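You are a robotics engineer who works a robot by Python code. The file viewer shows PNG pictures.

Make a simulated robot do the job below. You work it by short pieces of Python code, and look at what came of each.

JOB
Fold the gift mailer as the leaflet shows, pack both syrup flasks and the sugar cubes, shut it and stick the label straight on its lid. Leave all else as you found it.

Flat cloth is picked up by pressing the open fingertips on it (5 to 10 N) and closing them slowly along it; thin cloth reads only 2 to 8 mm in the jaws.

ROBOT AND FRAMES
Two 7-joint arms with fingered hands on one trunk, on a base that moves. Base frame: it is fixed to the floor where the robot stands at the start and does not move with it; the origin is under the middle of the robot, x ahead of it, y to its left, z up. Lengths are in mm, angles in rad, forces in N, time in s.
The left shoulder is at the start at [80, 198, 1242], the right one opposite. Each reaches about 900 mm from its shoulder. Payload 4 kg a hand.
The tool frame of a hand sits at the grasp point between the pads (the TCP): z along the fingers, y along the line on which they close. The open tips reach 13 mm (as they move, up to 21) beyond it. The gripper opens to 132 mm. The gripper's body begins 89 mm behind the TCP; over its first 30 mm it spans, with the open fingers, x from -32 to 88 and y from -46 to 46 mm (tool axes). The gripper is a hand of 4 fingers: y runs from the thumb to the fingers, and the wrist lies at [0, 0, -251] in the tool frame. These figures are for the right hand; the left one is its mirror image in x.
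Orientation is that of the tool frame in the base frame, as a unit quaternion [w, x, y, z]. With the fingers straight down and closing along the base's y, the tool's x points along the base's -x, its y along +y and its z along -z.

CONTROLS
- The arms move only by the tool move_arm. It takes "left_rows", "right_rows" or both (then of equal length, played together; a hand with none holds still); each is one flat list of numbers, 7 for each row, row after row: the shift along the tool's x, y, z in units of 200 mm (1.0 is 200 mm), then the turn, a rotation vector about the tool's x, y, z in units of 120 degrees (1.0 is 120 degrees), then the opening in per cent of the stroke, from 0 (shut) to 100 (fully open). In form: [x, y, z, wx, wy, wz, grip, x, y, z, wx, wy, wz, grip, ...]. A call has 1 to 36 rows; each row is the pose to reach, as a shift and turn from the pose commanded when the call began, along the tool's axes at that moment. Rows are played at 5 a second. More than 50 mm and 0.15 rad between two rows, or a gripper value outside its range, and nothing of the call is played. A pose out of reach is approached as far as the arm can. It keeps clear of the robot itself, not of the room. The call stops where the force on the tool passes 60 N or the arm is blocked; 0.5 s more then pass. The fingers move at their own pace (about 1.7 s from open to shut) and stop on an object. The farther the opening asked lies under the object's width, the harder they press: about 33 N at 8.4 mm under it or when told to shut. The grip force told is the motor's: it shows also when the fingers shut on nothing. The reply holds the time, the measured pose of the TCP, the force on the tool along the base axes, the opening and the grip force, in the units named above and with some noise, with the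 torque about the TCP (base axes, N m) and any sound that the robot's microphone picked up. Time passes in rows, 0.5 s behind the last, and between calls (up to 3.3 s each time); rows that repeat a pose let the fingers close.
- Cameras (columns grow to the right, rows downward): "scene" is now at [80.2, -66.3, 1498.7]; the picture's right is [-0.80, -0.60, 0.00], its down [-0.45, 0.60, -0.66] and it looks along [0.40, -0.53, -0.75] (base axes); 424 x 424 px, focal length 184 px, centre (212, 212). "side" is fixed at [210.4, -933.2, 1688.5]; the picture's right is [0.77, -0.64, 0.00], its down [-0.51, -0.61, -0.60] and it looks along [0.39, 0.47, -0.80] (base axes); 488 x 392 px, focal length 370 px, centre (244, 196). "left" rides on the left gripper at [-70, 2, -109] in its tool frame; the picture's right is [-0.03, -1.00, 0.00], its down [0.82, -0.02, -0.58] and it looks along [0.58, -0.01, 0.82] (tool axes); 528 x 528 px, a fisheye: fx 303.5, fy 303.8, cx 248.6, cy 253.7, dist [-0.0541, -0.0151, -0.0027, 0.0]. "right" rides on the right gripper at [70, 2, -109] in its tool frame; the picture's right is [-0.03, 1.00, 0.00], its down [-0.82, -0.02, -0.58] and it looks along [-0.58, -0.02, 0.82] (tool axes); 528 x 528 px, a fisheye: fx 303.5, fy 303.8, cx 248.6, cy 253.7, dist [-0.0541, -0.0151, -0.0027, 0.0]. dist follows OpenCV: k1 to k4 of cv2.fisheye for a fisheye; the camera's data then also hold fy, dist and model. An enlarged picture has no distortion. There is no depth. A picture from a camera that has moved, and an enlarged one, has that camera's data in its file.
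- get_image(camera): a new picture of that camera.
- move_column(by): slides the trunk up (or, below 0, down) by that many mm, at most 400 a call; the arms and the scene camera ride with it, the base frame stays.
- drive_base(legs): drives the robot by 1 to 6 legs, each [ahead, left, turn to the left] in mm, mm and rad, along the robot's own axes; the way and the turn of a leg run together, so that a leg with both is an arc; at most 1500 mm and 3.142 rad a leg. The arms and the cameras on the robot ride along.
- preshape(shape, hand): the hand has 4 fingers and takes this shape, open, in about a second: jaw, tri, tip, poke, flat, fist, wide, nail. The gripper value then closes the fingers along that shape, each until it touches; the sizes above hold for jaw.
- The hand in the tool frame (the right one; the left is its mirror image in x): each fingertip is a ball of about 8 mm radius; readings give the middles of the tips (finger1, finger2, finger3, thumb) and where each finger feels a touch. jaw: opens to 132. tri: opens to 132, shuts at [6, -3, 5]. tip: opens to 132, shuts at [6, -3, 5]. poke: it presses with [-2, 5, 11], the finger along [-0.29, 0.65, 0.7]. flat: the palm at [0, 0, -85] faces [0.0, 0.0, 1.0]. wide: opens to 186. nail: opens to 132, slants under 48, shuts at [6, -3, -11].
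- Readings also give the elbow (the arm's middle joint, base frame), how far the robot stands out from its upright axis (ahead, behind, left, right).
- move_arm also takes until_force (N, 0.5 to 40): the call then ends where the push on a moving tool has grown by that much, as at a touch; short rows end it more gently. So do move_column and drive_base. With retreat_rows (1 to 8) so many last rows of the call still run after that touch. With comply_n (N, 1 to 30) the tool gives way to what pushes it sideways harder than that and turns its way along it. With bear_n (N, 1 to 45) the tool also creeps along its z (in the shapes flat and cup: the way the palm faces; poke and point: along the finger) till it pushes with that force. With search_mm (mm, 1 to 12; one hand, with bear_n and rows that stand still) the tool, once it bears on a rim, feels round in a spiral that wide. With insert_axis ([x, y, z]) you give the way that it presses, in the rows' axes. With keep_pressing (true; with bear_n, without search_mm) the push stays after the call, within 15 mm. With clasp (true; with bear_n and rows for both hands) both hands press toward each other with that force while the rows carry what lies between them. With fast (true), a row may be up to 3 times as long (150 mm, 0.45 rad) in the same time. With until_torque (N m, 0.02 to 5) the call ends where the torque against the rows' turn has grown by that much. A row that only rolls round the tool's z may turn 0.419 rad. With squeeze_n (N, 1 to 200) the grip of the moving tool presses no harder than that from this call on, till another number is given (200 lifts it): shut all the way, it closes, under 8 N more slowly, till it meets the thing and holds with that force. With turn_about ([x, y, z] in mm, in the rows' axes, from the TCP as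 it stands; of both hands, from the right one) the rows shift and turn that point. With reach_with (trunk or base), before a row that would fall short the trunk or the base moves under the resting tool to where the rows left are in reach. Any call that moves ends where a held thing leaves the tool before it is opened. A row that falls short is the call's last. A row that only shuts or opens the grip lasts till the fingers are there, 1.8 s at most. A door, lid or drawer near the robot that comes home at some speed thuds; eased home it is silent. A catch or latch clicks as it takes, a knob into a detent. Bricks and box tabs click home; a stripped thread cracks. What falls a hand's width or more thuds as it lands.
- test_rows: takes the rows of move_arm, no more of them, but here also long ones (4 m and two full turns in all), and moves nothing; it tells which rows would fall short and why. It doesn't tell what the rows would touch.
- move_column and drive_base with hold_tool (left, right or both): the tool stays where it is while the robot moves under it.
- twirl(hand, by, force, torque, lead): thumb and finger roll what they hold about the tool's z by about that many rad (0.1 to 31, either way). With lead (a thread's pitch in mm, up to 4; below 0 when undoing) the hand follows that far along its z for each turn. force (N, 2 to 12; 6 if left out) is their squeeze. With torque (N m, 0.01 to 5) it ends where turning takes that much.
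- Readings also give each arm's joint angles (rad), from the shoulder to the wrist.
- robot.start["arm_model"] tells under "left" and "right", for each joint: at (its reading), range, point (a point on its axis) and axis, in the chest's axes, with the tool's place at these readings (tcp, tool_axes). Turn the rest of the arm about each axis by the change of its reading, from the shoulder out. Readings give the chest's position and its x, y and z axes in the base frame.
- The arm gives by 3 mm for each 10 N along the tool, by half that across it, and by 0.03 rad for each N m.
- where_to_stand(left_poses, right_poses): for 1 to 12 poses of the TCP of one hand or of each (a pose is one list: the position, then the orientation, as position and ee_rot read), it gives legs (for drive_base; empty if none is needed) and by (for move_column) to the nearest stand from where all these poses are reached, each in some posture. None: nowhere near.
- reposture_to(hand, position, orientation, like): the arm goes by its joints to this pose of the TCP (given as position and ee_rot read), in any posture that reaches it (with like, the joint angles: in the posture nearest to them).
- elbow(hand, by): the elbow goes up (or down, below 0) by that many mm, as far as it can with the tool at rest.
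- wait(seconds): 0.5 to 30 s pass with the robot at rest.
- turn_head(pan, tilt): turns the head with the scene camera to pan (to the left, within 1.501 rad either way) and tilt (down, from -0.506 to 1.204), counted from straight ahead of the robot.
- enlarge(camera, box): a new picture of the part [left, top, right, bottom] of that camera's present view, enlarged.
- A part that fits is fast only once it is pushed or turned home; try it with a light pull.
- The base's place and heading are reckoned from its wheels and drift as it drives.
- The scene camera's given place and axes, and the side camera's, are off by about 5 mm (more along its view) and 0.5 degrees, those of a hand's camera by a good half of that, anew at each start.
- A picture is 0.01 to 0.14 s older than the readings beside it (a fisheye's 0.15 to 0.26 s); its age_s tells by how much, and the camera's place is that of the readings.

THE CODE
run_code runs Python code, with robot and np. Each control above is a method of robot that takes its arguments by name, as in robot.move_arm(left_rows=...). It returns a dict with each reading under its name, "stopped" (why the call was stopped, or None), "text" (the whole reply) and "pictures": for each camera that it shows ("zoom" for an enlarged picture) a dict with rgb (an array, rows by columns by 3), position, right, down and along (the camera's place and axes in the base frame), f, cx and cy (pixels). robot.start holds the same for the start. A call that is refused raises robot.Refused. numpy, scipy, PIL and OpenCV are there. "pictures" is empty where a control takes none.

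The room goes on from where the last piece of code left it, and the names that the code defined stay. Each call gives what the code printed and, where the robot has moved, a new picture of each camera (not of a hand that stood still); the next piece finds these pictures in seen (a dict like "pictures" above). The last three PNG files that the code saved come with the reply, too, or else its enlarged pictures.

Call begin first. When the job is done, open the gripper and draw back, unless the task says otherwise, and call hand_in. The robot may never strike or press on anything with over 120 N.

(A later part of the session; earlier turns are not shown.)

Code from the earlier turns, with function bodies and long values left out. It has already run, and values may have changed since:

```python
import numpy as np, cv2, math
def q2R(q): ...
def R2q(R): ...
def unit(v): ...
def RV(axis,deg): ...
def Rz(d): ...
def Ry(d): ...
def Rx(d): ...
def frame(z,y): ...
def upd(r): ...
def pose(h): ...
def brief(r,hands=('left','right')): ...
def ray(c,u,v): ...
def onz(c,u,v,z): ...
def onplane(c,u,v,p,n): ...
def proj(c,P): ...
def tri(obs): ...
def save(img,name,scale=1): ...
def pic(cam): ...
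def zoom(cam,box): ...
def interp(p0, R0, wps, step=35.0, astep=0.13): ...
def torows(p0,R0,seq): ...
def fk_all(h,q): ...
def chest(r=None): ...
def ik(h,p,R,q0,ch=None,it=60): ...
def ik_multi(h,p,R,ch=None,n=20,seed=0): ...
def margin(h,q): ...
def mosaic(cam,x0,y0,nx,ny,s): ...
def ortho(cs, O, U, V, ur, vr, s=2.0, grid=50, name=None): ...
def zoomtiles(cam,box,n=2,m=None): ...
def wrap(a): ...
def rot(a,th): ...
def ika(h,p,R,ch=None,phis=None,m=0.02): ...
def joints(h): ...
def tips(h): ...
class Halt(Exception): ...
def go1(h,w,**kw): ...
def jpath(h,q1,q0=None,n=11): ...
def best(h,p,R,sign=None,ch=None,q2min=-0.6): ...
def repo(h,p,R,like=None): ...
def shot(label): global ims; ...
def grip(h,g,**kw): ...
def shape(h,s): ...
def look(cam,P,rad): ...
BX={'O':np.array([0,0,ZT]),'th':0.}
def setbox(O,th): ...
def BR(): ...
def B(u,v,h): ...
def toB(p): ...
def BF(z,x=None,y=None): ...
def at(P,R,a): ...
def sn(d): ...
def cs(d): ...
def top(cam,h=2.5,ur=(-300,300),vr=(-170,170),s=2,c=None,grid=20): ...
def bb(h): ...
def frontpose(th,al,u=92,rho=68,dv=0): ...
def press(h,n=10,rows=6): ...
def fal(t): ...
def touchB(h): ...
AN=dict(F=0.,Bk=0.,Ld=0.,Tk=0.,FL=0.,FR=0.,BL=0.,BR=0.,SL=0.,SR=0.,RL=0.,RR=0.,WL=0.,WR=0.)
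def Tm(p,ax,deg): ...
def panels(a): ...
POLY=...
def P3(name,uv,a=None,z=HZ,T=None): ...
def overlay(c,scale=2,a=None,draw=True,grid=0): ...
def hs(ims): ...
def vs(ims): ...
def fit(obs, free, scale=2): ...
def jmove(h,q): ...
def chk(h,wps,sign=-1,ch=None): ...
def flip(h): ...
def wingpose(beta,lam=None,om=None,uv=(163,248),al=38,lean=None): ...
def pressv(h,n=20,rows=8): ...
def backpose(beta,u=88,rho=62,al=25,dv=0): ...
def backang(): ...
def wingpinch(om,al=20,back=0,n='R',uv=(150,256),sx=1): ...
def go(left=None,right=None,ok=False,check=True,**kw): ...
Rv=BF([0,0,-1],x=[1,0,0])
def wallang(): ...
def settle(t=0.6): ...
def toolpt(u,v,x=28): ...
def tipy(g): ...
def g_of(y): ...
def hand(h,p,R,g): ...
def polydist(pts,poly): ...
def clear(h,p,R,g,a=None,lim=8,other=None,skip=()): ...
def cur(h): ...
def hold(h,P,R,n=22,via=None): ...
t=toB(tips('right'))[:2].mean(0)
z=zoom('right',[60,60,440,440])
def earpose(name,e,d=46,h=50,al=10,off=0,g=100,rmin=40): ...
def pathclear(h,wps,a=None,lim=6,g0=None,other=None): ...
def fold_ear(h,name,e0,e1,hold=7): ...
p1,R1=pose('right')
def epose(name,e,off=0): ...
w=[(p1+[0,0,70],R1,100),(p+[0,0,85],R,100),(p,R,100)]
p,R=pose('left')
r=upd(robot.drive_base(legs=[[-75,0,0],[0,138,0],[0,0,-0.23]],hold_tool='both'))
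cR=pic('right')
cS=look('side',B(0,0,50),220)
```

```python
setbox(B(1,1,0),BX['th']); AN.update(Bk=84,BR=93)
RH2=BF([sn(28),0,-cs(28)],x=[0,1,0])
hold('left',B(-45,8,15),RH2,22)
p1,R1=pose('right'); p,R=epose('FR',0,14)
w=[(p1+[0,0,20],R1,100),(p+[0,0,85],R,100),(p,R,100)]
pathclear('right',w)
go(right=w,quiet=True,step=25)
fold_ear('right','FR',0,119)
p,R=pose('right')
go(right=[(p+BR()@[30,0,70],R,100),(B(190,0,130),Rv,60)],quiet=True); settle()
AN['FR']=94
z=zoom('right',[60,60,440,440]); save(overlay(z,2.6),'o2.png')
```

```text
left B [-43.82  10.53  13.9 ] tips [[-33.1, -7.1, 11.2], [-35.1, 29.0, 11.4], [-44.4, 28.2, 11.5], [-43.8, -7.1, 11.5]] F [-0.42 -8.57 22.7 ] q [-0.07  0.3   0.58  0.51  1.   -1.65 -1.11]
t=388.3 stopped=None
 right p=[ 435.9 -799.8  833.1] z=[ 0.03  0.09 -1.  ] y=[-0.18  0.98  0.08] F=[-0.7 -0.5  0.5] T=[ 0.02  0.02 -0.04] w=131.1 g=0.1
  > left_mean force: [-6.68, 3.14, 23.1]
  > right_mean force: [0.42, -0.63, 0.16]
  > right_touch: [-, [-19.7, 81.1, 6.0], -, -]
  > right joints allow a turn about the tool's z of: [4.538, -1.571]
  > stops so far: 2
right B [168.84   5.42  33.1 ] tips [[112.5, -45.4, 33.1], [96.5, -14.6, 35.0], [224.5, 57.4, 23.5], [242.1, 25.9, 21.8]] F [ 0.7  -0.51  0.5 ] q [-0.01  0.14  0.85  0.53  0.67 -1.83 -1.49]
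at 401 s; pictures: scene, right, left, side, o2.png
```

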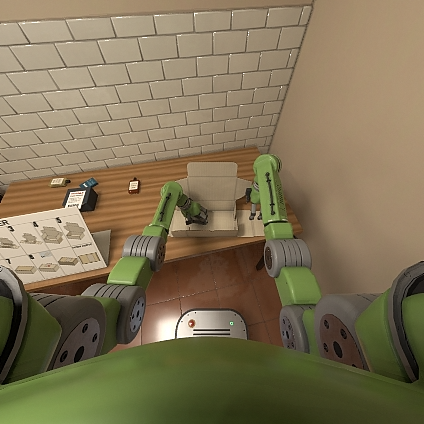

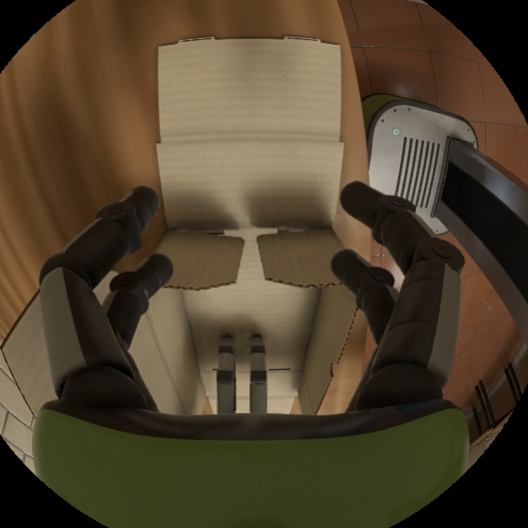

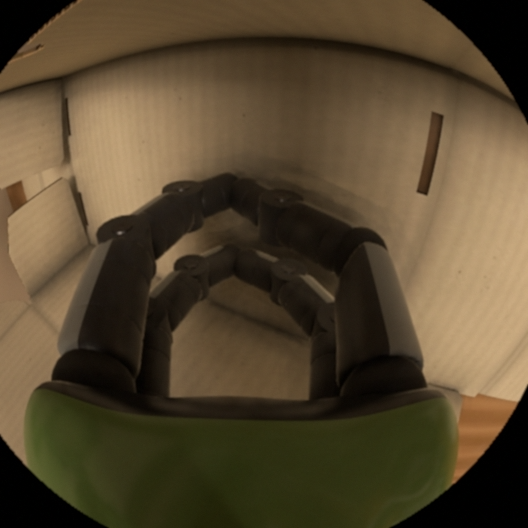

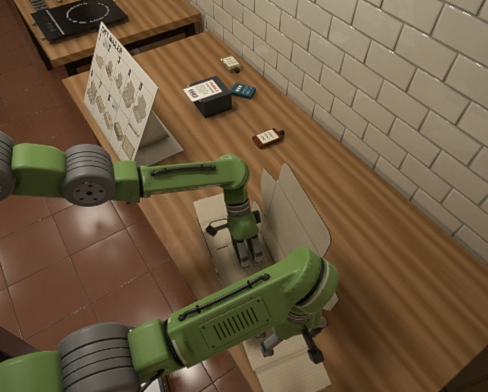

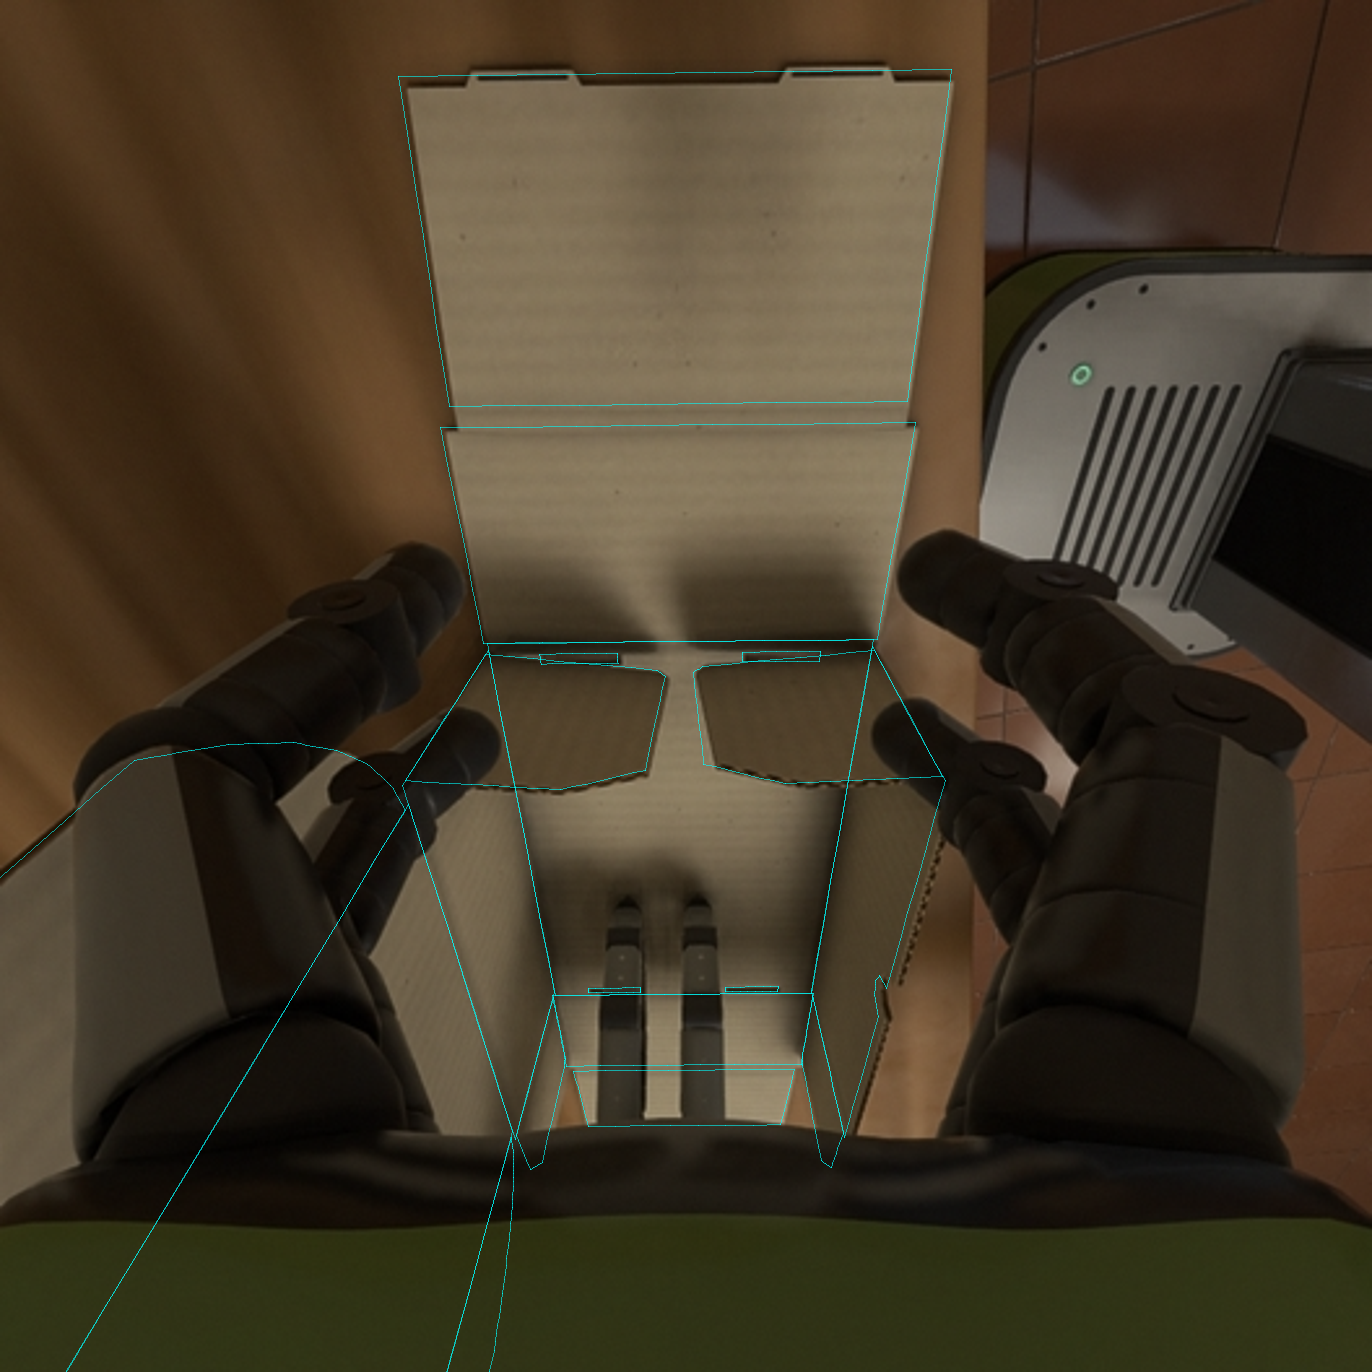

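```python
POLY['RR']=[(209,-74),(286.5,-71),(286.5,71),(209,74)]; POLY['RL']=[(-u,v) for u,v in POLY['RR']]
AN.update(F=85,FR=93)
RHr=BF([-sn(14),0,-cs(14)],x=[0,-1,0]); PHr=B(30,0,15)
print('hold',clear('right',PHr,RHr,0,lim=15),best('right',PHr,RHr,-1))
for name in ('BL','FL'):
    for e,off in ((0,15),(20,0),(40,0),(60,0),(90,0),(120,0)):
        p,R=epose(name,e,off); q=best('left',p,R,-1)
        print(name,e,clear('left',p,R,100,dict(AN,**{name:e}),other=('right',PHr,RHr,0),lim=12),q,(p-251*R[:,2]).round(0))
```

```text
hold base:tip- -2(in) table:tip- 0 [-0.21  0.32  0.41  0.81  0.8  -1.79 -0.81]
BL 0 BL:tip+ 11(out) None [ 729. -450. 1093.]
BL 20 BL:tip+ -3(out) None [ 689. -414. 1089.]
BL 40 BL:tip+ -3(out) [ 0.15  0.88  0.1   0.35  0.7  -1.63 -1.55] [ 655. -392. 1087.]
BL 60 BL:tip+ -2(out) [ 0.14  0.59  0.2   0.75  0.82 -1.91 -1.11] [ 620. -387. 1086.]
BL 90 BL:tip+ 0(out) RL:tip- 12(in) [ 0.05  0.38  0.5   0.65  0.71 -1.87 -1.04] [ 588. -429. 1085.]
BL 120 BL:tip+ 1(out) [-0.03  0.27  0.36  1.04  0.78 -2.06 -0.32] [ 538. -457. 1085.]
FL 0  [ 0.1  -0.3   0.47  1.64  0.93 -2.3  -0.03] [ 400. -362. 1084.]
FL 20 FL:tip+ -1(out) [ 0.14 -0.22  0.67  1.3   0.86 -2.19 -0.49] [ 455. -360. 1083.]
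FL 40 FL:tip+ -1(out) [ 0.14  0.    0.47  1.27  0.86 -2.19 -0.84] [ 497. -367. 1083.]
FL 60 FL:tip+ -1(out) [ 0.11  0.01  0.65  1.02  0.79 -2.08 -0.97] [ 516. -384. 1083.]
FL 90 FL:tip+ 0(out) RL:tip- 11(in) [ 0.05  0.09  0.56  1.03  0.79 -2.07 -0.91] [ 523. -415. 1083.]
FL 120 FL:tip+ 1(out) RL:tip- 12(in) [-0.03  0.25  0.53  0.83  0.73 -1.96 -1.43] [ 549. -461. 1083.]
at 401 s; pictures: none, as the robot has not moved
```

```python
Rs=BF([0,0,-1],x=[0,-1,0])
def unear(e,d=56,h=52):
    dirn=np.array([cs(e),sn(e),0]); nin=np.array([-sn(e),cs(e),0])
    P=np.array([118,-76.5-4.5,h])+dirn*d+nin*9.5
    return at(B(*P),Rs,[18,74,5]),Rs
p,R=unear(108)
w=[(p+[0,0,70],Rs,100),(p,Rs,100)]
pathclear('right',w,other=cur('left'))
for e in (93,60,30,0,-10): print(e,clear('right',*unear(e),100,dict(AN,FR=e)))
```

```text
17 [166. -13.  57.] FR:mid+ 5(in)
93 FR:dist+ -7(in) BR:dist+ -6(in)
60 FR:dist+ -4(in)
30 FR:dist+ -2(in)
0 FR:tip+ 0(in)
-10 FR:tip+ 0(in)
at 401 s; pictures: none, as the robot has not moved
```

```python
def unear(e,d=44,h=50,off=0):
    dirn=np.array([cs(e),sn(e),0]); nin=np.array([-sn(e),cs(e),0])
    R=BF([0,0,-1],y=nin); P=np.array([118,-76.5-4.5,h])+dirn*d+nin*(9.5+off)
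    return at(B(*P),R,[0,tipy(30),5]),R
p,R=unear(93,off=12)
w=[(p+[0,0,70],R,30),(p,R,30)]
pathclear('right',w,other=cur('left'))
for e in (93,60,30,0,-10): print(e,clear('right',*unear(e),30,dict(AN,FR=e)),best('right',*unear(e),-1))
go(right=w,quiet=True)
w=[(*unear(e),30) for e in np.linspace(93,-9,14)]; w+=[w[-1]]*5
go(right=w); 
go(right=[(*unear(-9,off=14),30)],quiet=True); settle()
AN['FR']=0
save(hs([overlay(pic('right'),1.6),overlay(look('scene',B(80,0,50),170),2)]),'o.png')
```

```text
93 FR:tip+ 0(in) [-0.13  0.08  0.58  1.08  0.76 -2.17 -0.73]
60 FR:tip+ 0(in) [-0.08 -0.03  0.7   1.08  0.76 -2.17 -0.2 ]
30 FR:tip+ -0(in) [-0.07 -0.03  0.53  1.32  0.83 -2.29  0.38]
0 FR:tip+ -0(in) [-0.08 -0.16  0.64  1.34  0.83 -2.29  0.92]
-10 FR:tip+ 0(in) [-0.09 -0.2   0.66  1.35  0.83 -2.29  1.1 ]
t=411.0 stopped=None
 right p=[ 333.5 -755.5  857.7] z=[ 0.  0. -1.] y=[ 0.89 -0.46  0.  ] F=[ 0.3 -0.1  0.2] T=[0.06 0.02 0.01] w=39.6 g=0.0
  > left_mean force: [-4.89, 2.18, 21.54]
  > right_mean force: [0.33, 0.17, -0.4]
  > right joints allow a turn about the tool's z of: [2.094, -4.014]
  > stops so far: 2
at 412 s; pictures: scene, right, side, o.png
```

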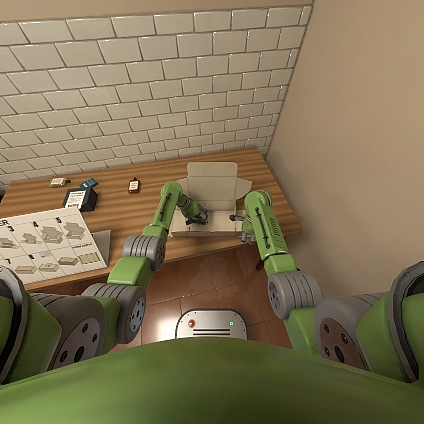

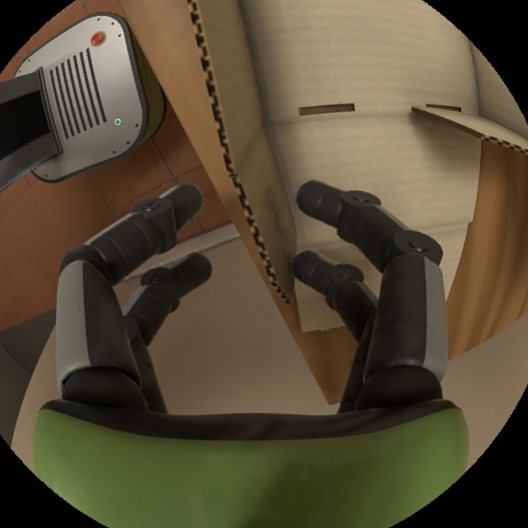

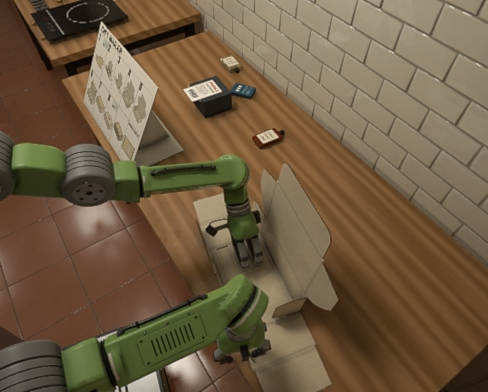

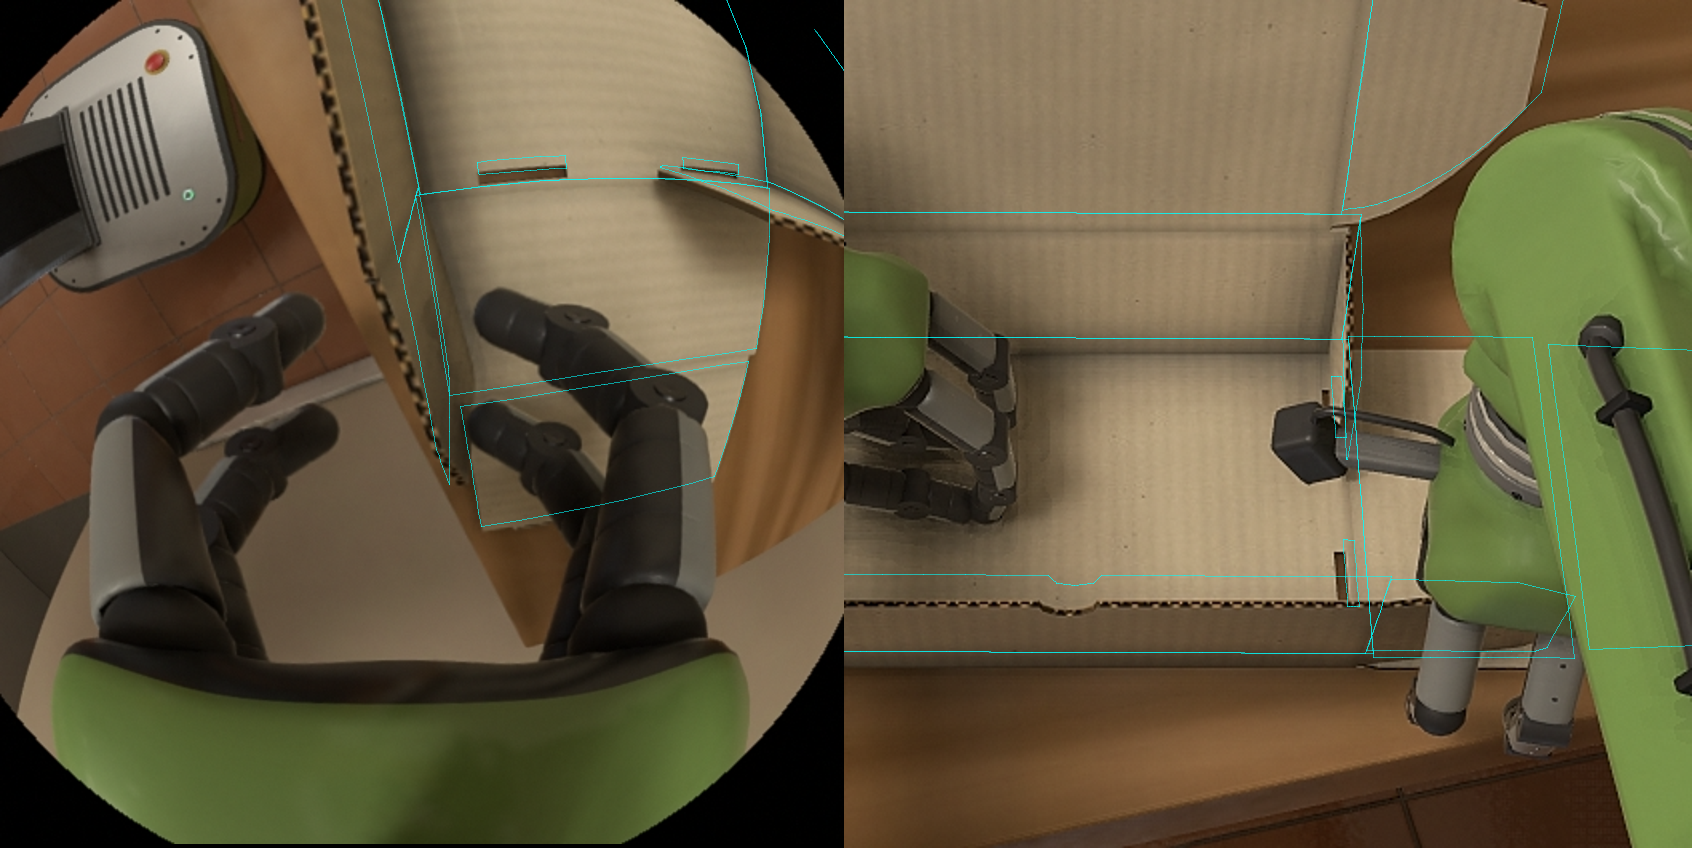

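```python
AN.update(FR=8,F=80)
p,R=pose('right'); kw=dict(u=62,rho=66)
p1,R1=frontpose(66,0,**kw)
w=[(p+[0,0,65],R,30),(B(150,-80,125),Rs,40),(p1+[0,0,55],R1,40),(p1,R1,40)]
pathclear('right',w,other=cur('left'))
print(clear('right',*frontpose(117,0,**kw),40,dict(AN,F=117),other=cur('left')))
go(right=w,quiet=True)
w=[(*frontpose(t,0,**kw),40) for t in np.linspace(72,117,8)]; w+=[w[-1]]*4
r=go(right=w); bb('right')
r=upd(robot.wait(seconds=8))
t=toB(tips('right'))[:2].mean(0); print('angle',90+np.degrees(np.arctan2(t[1]+76.5,t[2]-1.25)+np.arcsin(9.3/np.hypot(t[1]+76.5,t[2]-1.25))))
go(right=[(*frontpose(t,0,**kw),40) for t in np.linspace(110,72,5)],quiet=True)
p,R=pose('right')
go(right=[(p+[0,0,60],Rv,40),(B(130,0,130),Rv,30)],quiet=True); settle()
AN.update(F=90,FR=4)
z=zoom('right',[60,60,440,440]); save(overlay(z,2.6),'o2.png')
```

```text
0 [160. -92.  68.] FR:tip+ 2(in)
1 [160. -92.  81.] FR:tip+ 5(in)
F:tip+ 1(out)
right hand would fall short: row 28, 29, 30, 31 (row 28: joint 3, 7 at its end (1 is at the shoulder); short by 2.0 mm and 1.187 rad; another posture of the arm reaches the last pose; with reach_with the robot looks for a place from which the rows are in reach)
right fingertips at the last pose, as now bent (base frame): [[358.0, -681.0, 859.0], [368.0, -646.0, 859.0], [420.0, -664.0, 858.0], [410.0, -698.0, 859.0]]
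Traceback (most recent call last):
  File "code73", line 8, in <module>
    go(right=w,quiet=True)
    ~~^^^^^^^^^^^^^^^^^^^^
Halt: test failed, nothing moved
at 412 s; pictures: scene, side
```

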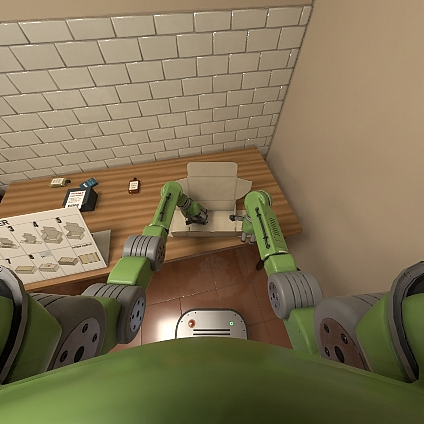

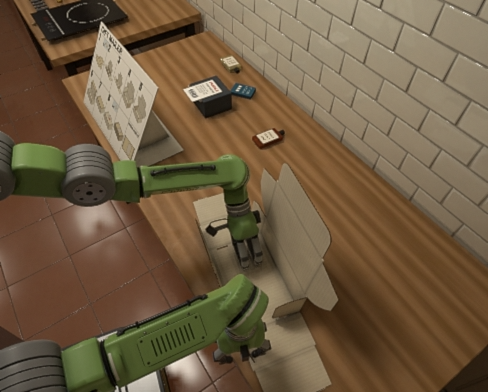

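```python
go(right=w[:2],quiet=True); go(right=w[2:],quiet=True)
w=[(*frontpose(t,0,**kw),40) for t in np.linspace(72,117,8)]; w+=[w[-1]]*4
r=go(right=w); bb('right')
r=upd(robot.wait(seconds=8))
t=toB(tips('right'))[:2].mean(0); print('angle',90+np.degrees(np.arctan2(t[1]+76.5,t[2]-1.25)+np.arcsin(9.3/np.hypot(t[1]+76.5,t[2]-1.25))))
go(right=[(*frontpose(t,0,**kw),40) for t in np.linspace(110,72,5)],quiet=True)
p,R=pose('right')
go(right=[(p+[0,0,60],Rv,40),(B(130,0,130),Rv,30)],quiet=True); settle()
AN.update(F=90,FR=4)
z=zoom('right',[60,60,440,440]); save(overlay(z,2.6),'o2.png')
```

```text
t=422.7 stopped=None
 right p=[ 442.2 -690.3  872.6] z=[-0.   -0.01 -1.  ] y=[-0.95  0.31 -0.  ] F=[-4.7  2.   2.4] T=[0.01 0.14 0.  ] w=52.6 g=0.0
  > left_mean force: [-3.31, 1.02, 22.63]
  > right_mean force: [-3.59, 1.88, 2.97]
  > right_touch: [[17.1, 28.8, 8.1], [-18.3, 28.7, 8.1], -, -]
  > right joints allow a turn about the tool's z of: [5.236, -0.873]
  > stops so far: 2
right B [ 62.94 -23.13  72.6 ] tips [[80.9, -57.5, 67.6], [44.8, -56.9, 67.7], [45.0, 10.7, 67.6], [81.4, 10.2, 67.4]] F [-0.42 -5.09  2.4 ] q [-0.28  0.07  0.93  0.64  0.67 -2.02 -2.19]
angle 114.56961679221011
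at 434 s; pictures: scene, right, side, o2.png
```

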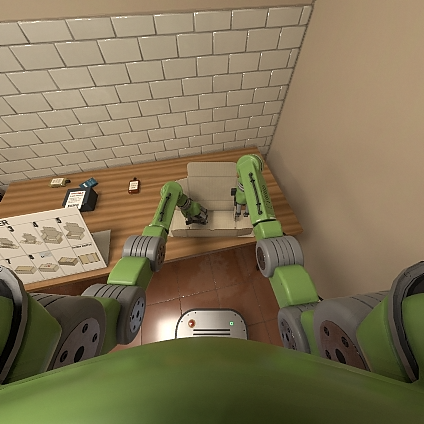

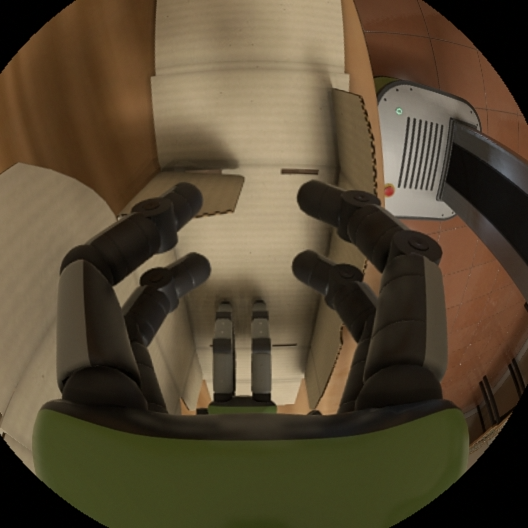

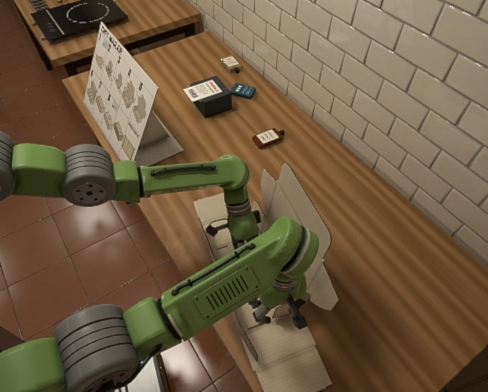

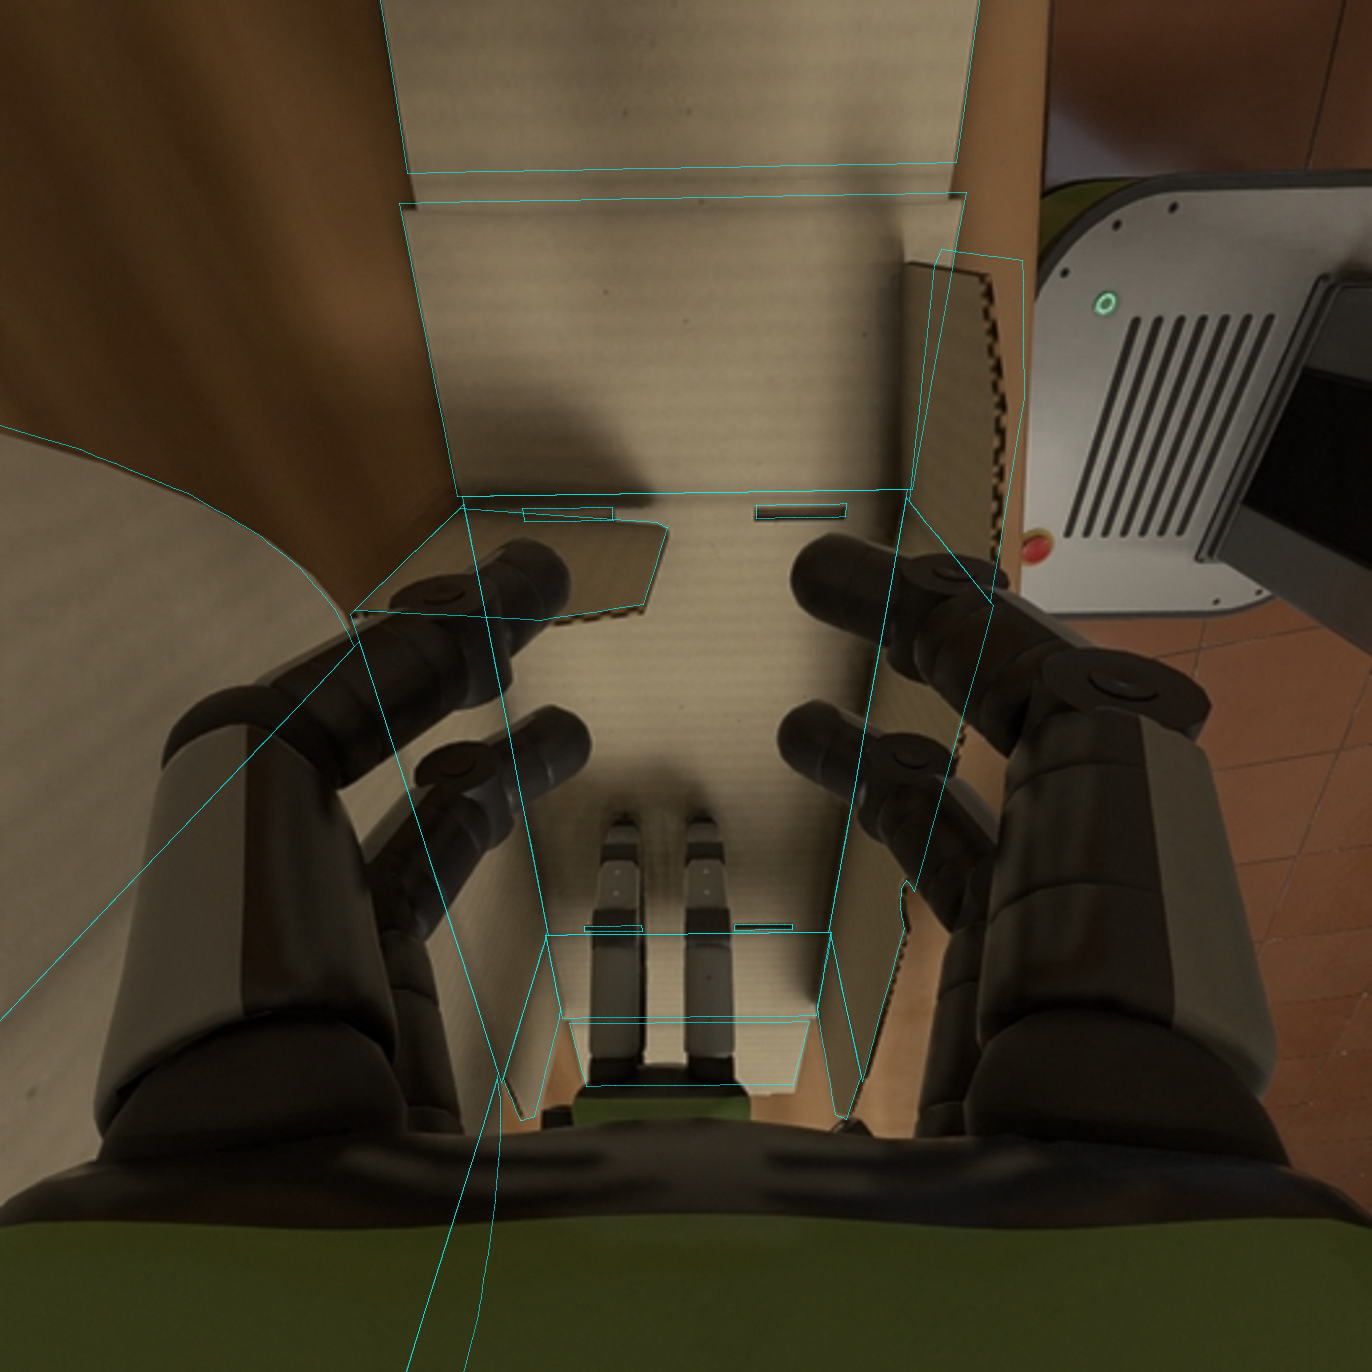

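```python
AN.update(F=89.5,FR=11)
def epose(name,e,off=0):
    if name[0]=='F': al,h=0,18
    else: al,h=np.interp(e,[55,92],[12,0]),np.interp(e,[55,70,92],[51,41,20])
    p,R=earpose(name,e,d=np.interp(e,[80,119],[43,48]),h=h,al=al,off=off,rmin=min(e+(35 if name[0]=='B' else 45),90))
    wa=AN['F'] if name[0]=='F' else AN['Bk']
    return p+BR()[:,1]*(1 if name[0]=='B' else -1)*(h*cs(wa)-1),R
p1,R1=pose('right'); p,R=epose('FR',5,12)
w=[(B(200,-60,130),Rs,100),(p+[0,0,100],R,100),(p,R,100)]
pathclear('right',w)
go(right=w,quiet=True,step=25)
fold_ear('right','FR',5,118)
p,R=pose('right')
go(right=[(p+BR()@[30,0,90],R,100),(B(190,0,130),Rv,60)],quiet=True); settle()
AN['FR']=93
z=zoom('right',[60,60,440,440]); save(overlay(z,2.6),'o2.png')
```

```text
t=443.5 stopped=None
 right p=[ 436.1 -801.7  822.3] z=[-0.  0. -1.] y=[-0.17  0.98  0.  ] F=[ 0.4 -0.3  0.4] T=[ 0.01 -0.03 -0.02] w=131.1 g=0.1
  > left_mean force: [-3.06, 2.16, 21.81]
  > right_mean force: [0.33, -0.46, -0.18]
  > right_touch: [-, [-19.1, 82.7, 3.7], -, -]
  > right joints allow a turn about the tool's z of: [4.538, -1.571]
  > stops so far: 2
right B [170.58   6.21  22.3 ] tips [[114.0, -44.7, 17.6], [96.6, -13.6, 16.9], [227.1, 57.2, 17.1], [244.4, 26.0, 16.0]] F [0.16 0.47 0.4 ] q [-0.05  0.16  0.85  0.46  0.55 -1.78 -1.46]
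at 457 s; pictures: scene, right, side, o2.png
```

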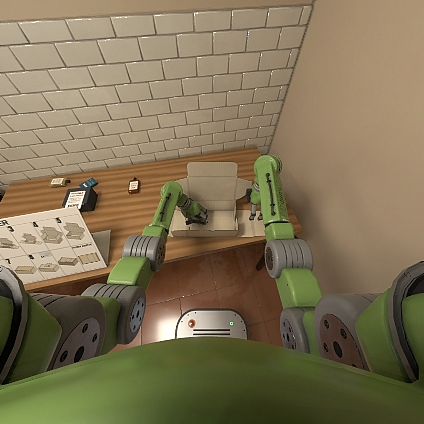

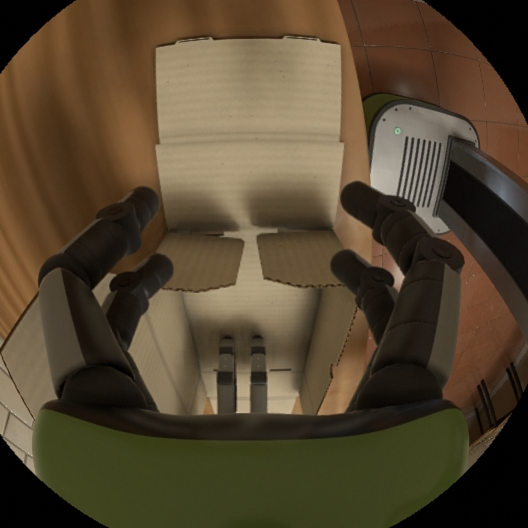

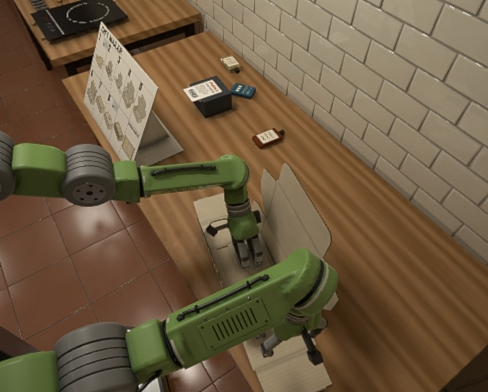

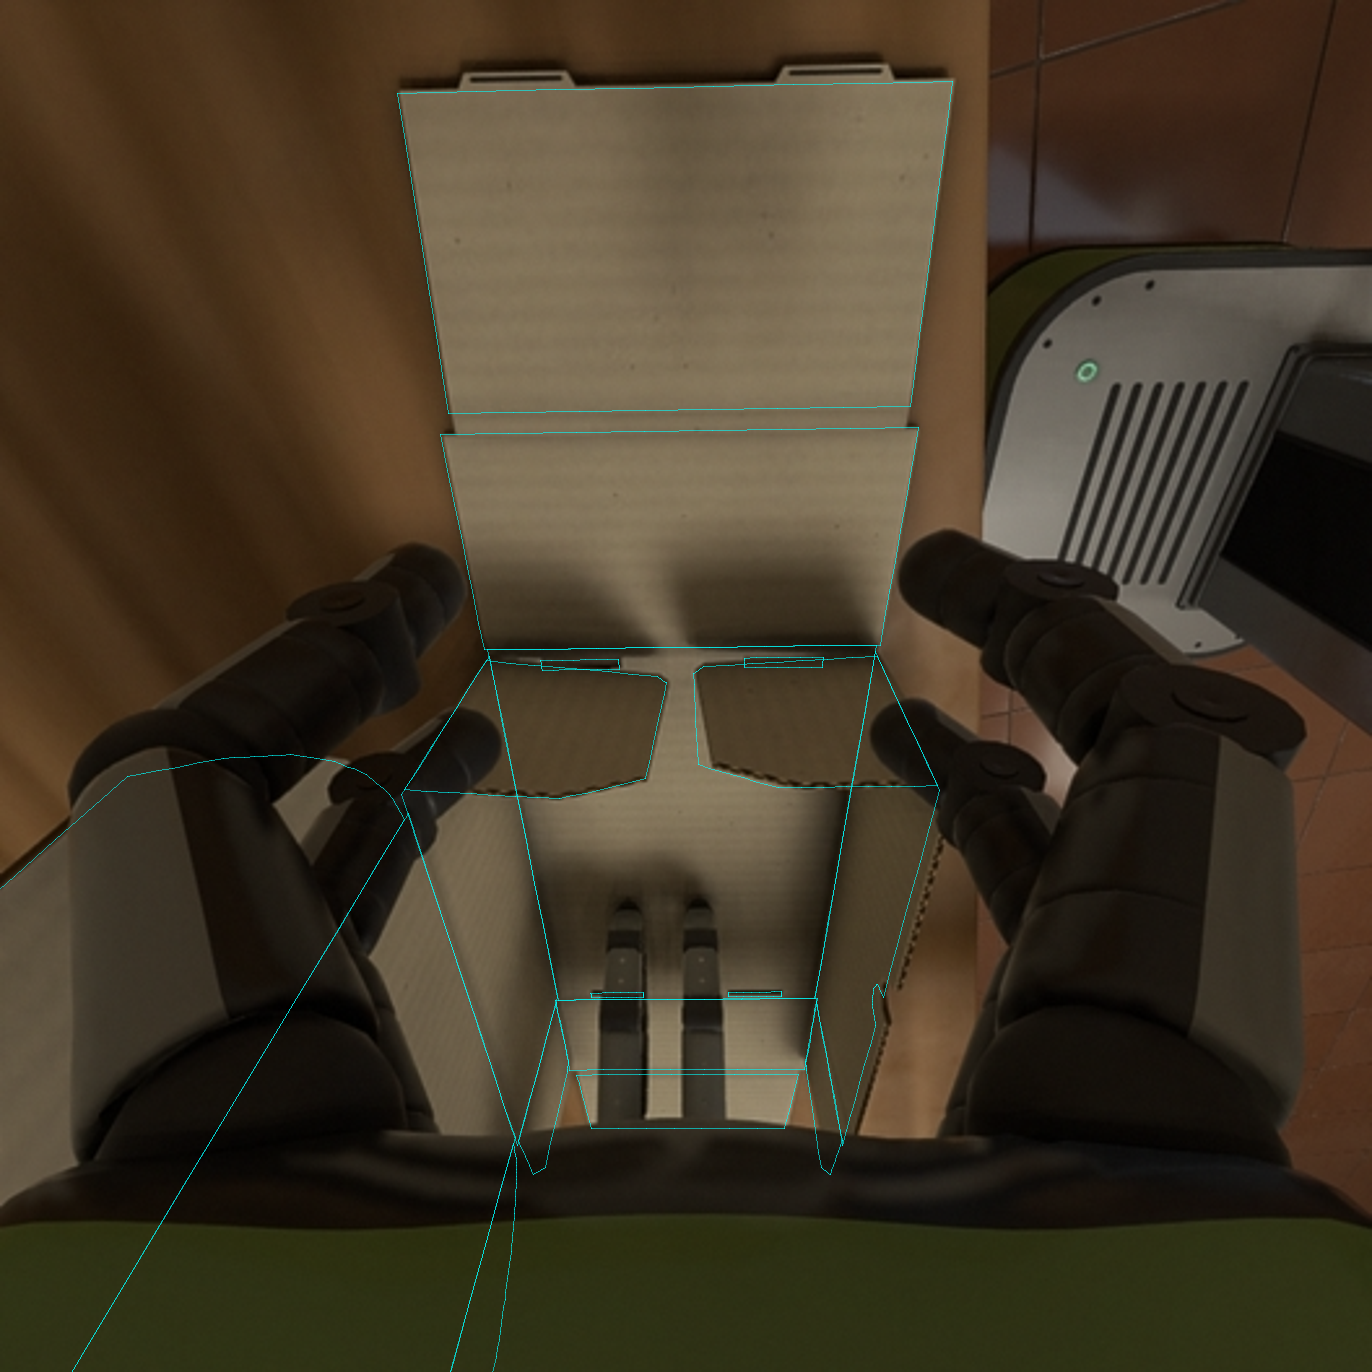

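```python
AN.update(F=85.5)
p,R=pose('left')
Lv=BF([0,0,-1],x=[0,1,0])
go(left=[(p+[0,0,30],R,0),(B(-110,0,130),R,0),(B(-230,0,140),Lv,100)],quiet=True)
r=upd(robot.move_column(by=-70,hold_tool='both')); r=upd(robot.drive_base(legs=[[25,0,0]],hold_tool='both')); print(r['chest position'])
w=[(B(120,-10,135),Rs,0),(B(45,0,120),RHr,0)]
pathclear('right',w+[(PHr+[0,0,12],RHr,0)],other=cur('left'))
hold('right',PHr,RHr,22,via=w)
for name in ('BL',):
    for e,off in ((0,15),(20,0),(40,0),(60,0),(75,0),(90,0),(120,0)):
        p,R=epose(name,e,off); q=best('left',p,R,-1)
        print(name,e,clear('left',p,R,100,dict(AN,**{name:e}),other=cur('right'),lim=12),q)
save(hs([overlay(pic('left'),1.6),overlay(pic('right'),1.6)]),'o.png')
```

```text
[-23.9, -467.6, 1332.4]
right B [30.36  0.4  16.4 ] tips [[21.7, -16.6, 12.2], [27.1, 18.1, 12.0], [34.8, 18.5, 11.1], [31.2, -18.5, 11.4]] F [ 4.8  -6.52 22.  ] q [-0.22  0.01  1.06  0.42  0.78 -1.74 -0.84]
BL 0  None
BL 20 BL:tip+ 1(out) [ 0.13  1.01 -0.05  0.44  0.73 -1.71 -1.83]
BL 40 BL:tip+ 1(out) [ 0.15  0.67  0.14  0.8   0.87 -2.01 -1.32]
BL 60 BL:tip+ 0(out) [ 0.14  0.4   0.41  0.86  0.9  -2.1  -0.98]
BL 75 BL:tip+ 0(out) RL:tip- 12(in) [ 0.08  0.29  0.55  0.84  0.8  -2.08 -0.94]
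BL 90 BL:tip+ 0(out) WL:box 10(in) SL:tip+ 11(in) RL:tip- 10(in) [ 0.    0.25  0.55  0.87  0.71 -2.06 -0.88]
BL 120 base:tip+ 10(in) BL:tip+ 0(out) SL:tip+ 12(in) RL:tip- 10(in) [-0.08  0.1   0.57  1.07  0.76 -2.17 -0.21]
at 471 s; pictures: scene, right, left, side, o.png
```

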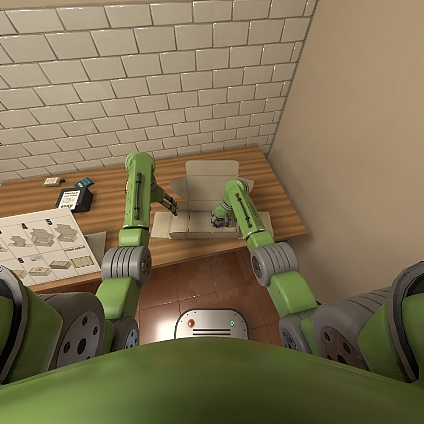

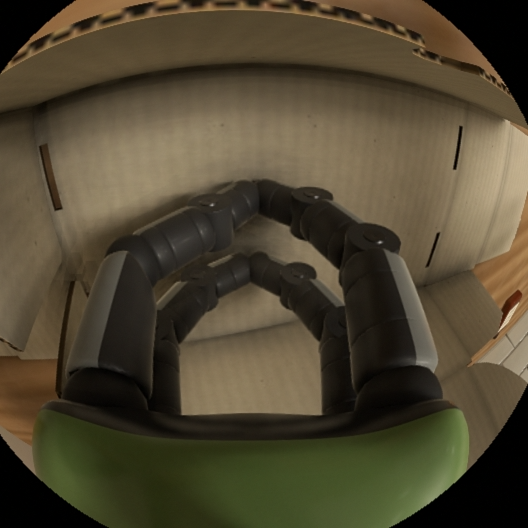

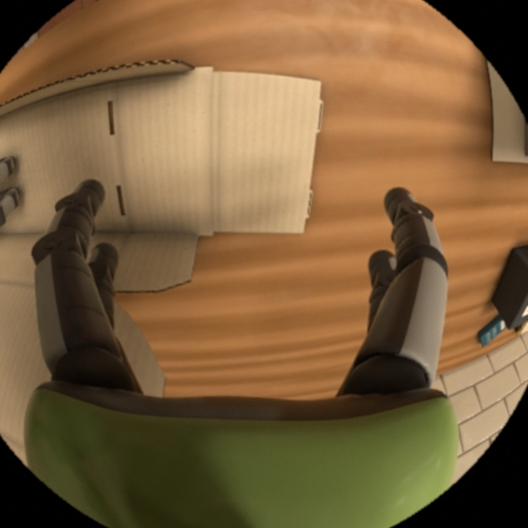

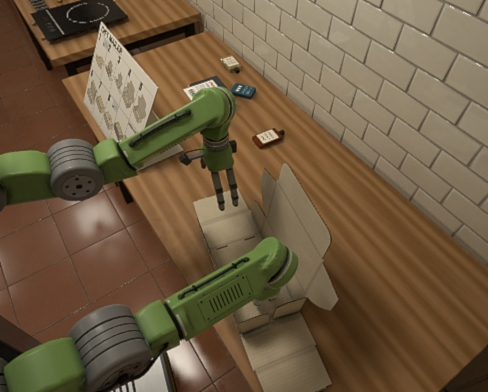

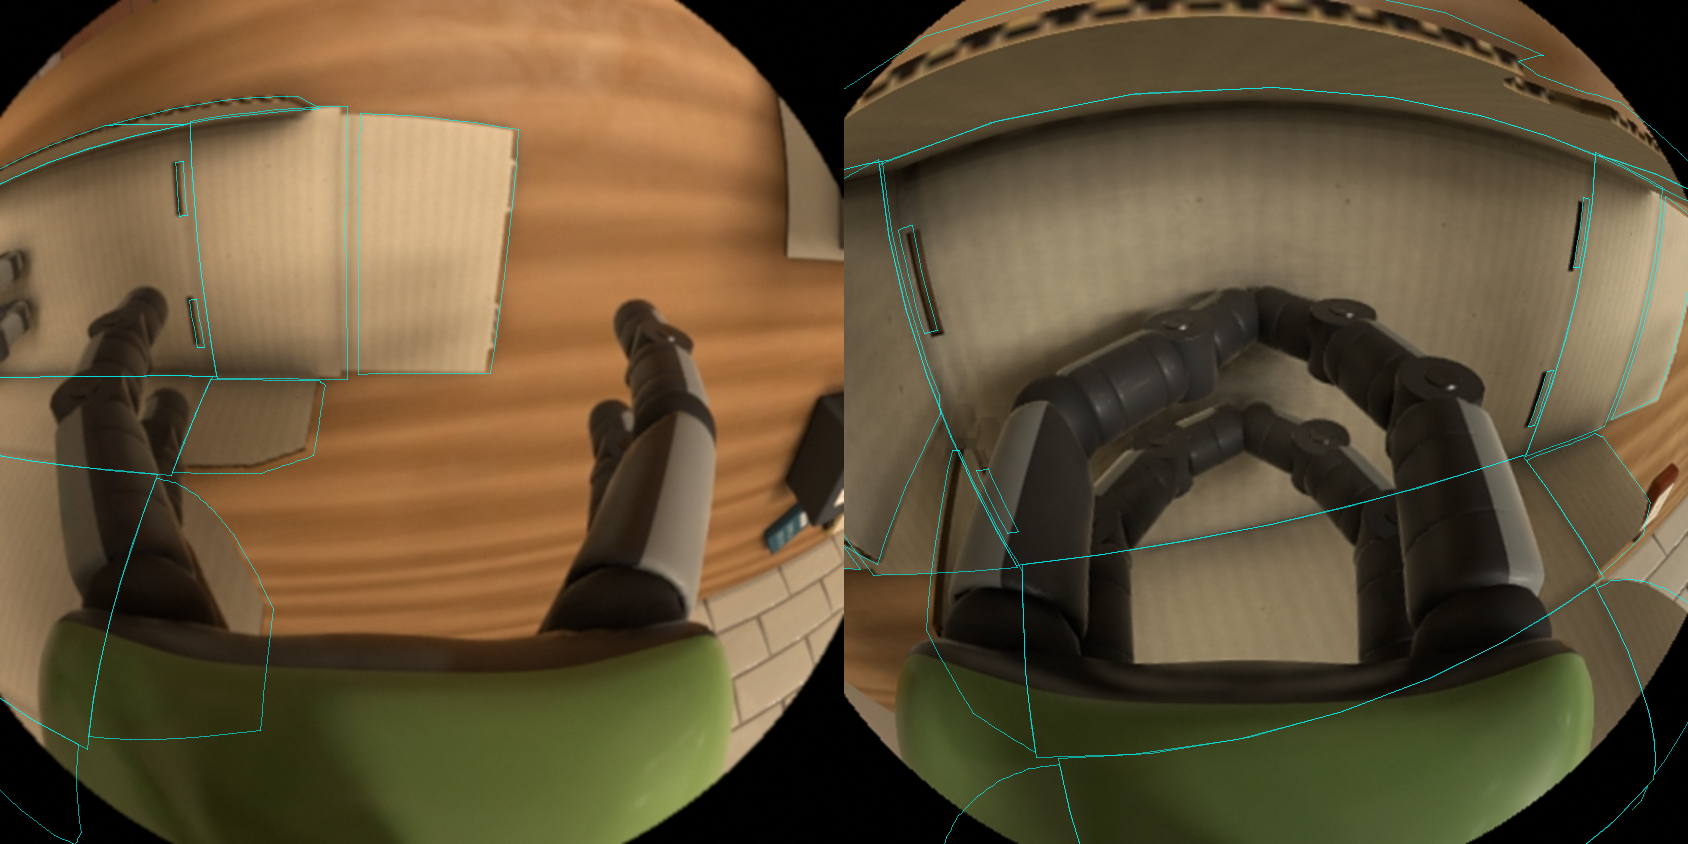

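```python
def epose(name,e,off=0):
    if name[0]=='F': al,h,d,rm=0,20,np.interp(e,[80,119],[43,48]),min(e+45,90)
    else: al,h,d,rm=np.interp(e,[55,92],[12,0]),np.interp(e,[55,70,92],[51,41,20]),np.interp(e,[0,50,80,119],[52,48,43,48]),min(70+e/2,90)
    p,R=earpose(name,e,d=d,h=h,al=al,off=off,rmin=rm)
    wa=AN['F'] if name[0]=='F' else AN['Bk']
    return p+BR()[:,1]*(1 if name[0]=='B' else -1)*(h*cs(wa)-1),R
okk=True
for e,off in ((0,14),(0,0),(10,0),(20,0),(30,0),(40,0),(60,0)):
    p,R=epose('BL',e,off); q=best('left',p,R,-1); okk&=q is not None
    print(e,clear('left',p,R,100,dict(AN,BL=e),other=cur('right'),lim=12),q)
p,R=epose('BL',0,14); U_=BR()[:,0]
w=[(B(-300,20,120),R,100),(p-U_*60+[0,0,20],R,100),(p,R,100)]
pathclear('left',w)
go(left=w,test=True)
```

```text
0  None
0 BL:dist+ 0(out) None
10 BL:tip+ 0(out) [ 0.16  0.92 -0.04  0.58  0.78 -1.82 -1.45]
20 BL:tip+ 0(out) [ 0.17  0.74  0.15  0.64  0.82 -1.91 -1.31]
30 BL:tip+ 0(out) [ 0.17  0.64  0.18  0.78  0.88 -2.01 -1.16]
40 BL:tip+ 0(out) [ 0.18  0.47  0.45  0.68  0.88 -2.01 -1.07]
60 BL:tip+ 0(out) [ 0.14  0.38  0.44  0.85  0.9  -2.1  -0.98]
left hand would fall short: row 9, 10, 11 (row 9: the arm is stretched; short by 19.0 mm and 0.0 rad; the last pose is in reach with the trunk moved by -50.0 mm; with reach_with the robot looks for a place from which the rows are in reach)
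left fingertips at the last pose, as now bent (base frame): [[640.0, -503.0, 848.0], [668.0, -525.0, 850.0], [760.0, -413.0, 822.0], [732.0, -391.0, 819.0]]
at 471 s; pictures: scene, side
```

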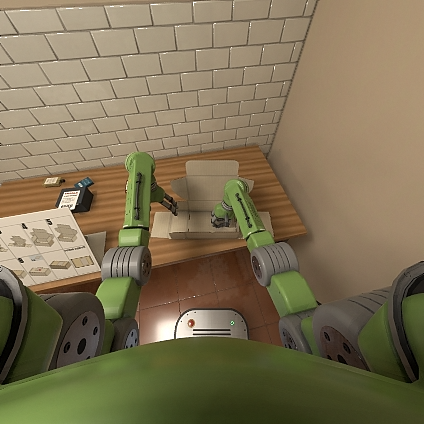

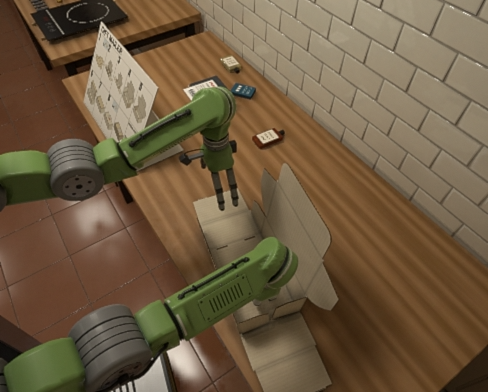

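```python
p0,R0=pose('right'); go(right=[(p0+[0,0,14],R0,0)],quiet=True)
r=upd(robot.drive_base(legs=[[45,0,0]],hold_tool='both')); print(r['chest position'])
hold('right',PHr,RHr,22)
go(left=w,quiet=True)
fold_ear('left','BL',0,118)
AN['BL']=93
p1,R1=pose('left'); p,R=epose('FL',0,12)
w=[(p1+BR()@[-25,-20,100],R1,100),(p+[0,0,100],R,100),(p,R,100)]
pathclear('left',w,other=cur('right')); go(left=w,test=True); settle()
save(hs([overlay(pic('left'),1.6),overlay(look('side',B(-60,0,40),170),2)]),'o.png')
```

```text
[17.6, -481.0, 1333.7]
right B [31.56  2.8  15.4 ] tips [[23.2, -15.1, 11.1], [28.3, 20.5, 11.0], [36.0, 20.9, 10.1], [32.7, -15.9, 11.4]] F [ 2.49 -5.92 22.1 ] q [-0.24 -0.23  1.22  0.54  0.79 -1.77 -0.8 ]
t=485.1 stopped=None
 left p=[ 533.1 -476.1  827.7] z=[ 0. -0. -1.] y=[ 0.17 -0.99  0.  ] F=[-0.1  1.2  0.3] T=[-0.04 -0.01 -0.03] w=131.9 g=0.0
  > left_mean force: [-0.48, 0.08, 0.32]
  > left_touch: [[-19.1, 82.9, 4.1], -, -, -]
  > right_mean force: [-4.27, -1.34, 20.58]
  > left joints allow a turn about the tool's z of: [2.793, -3.491]
  > stops so far: 2
left B [-169.    -4.4   27.7] tips [[-94.3, 14.7, 22.9], [-112.1, 46.1, 23.1], [-242.5, -22.5, 22.7], [-225.1, -55.1, 21.9]] F [-1.11 -0.47  0.3 ] q [-0.07 -0.27  1.06  0.89  0.71 -2.08 -0.3 ]
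every row is in reach
left fingertips at the last pose, as now bent (base frame): [[411.0, -458.0, 821.0], [443.0, -442.0, 821.0], [377.0, -310.0, 822.0], [344.0, -326.0, 822.0]]
at 494 s; pictures: scene, left, side, o.png
```

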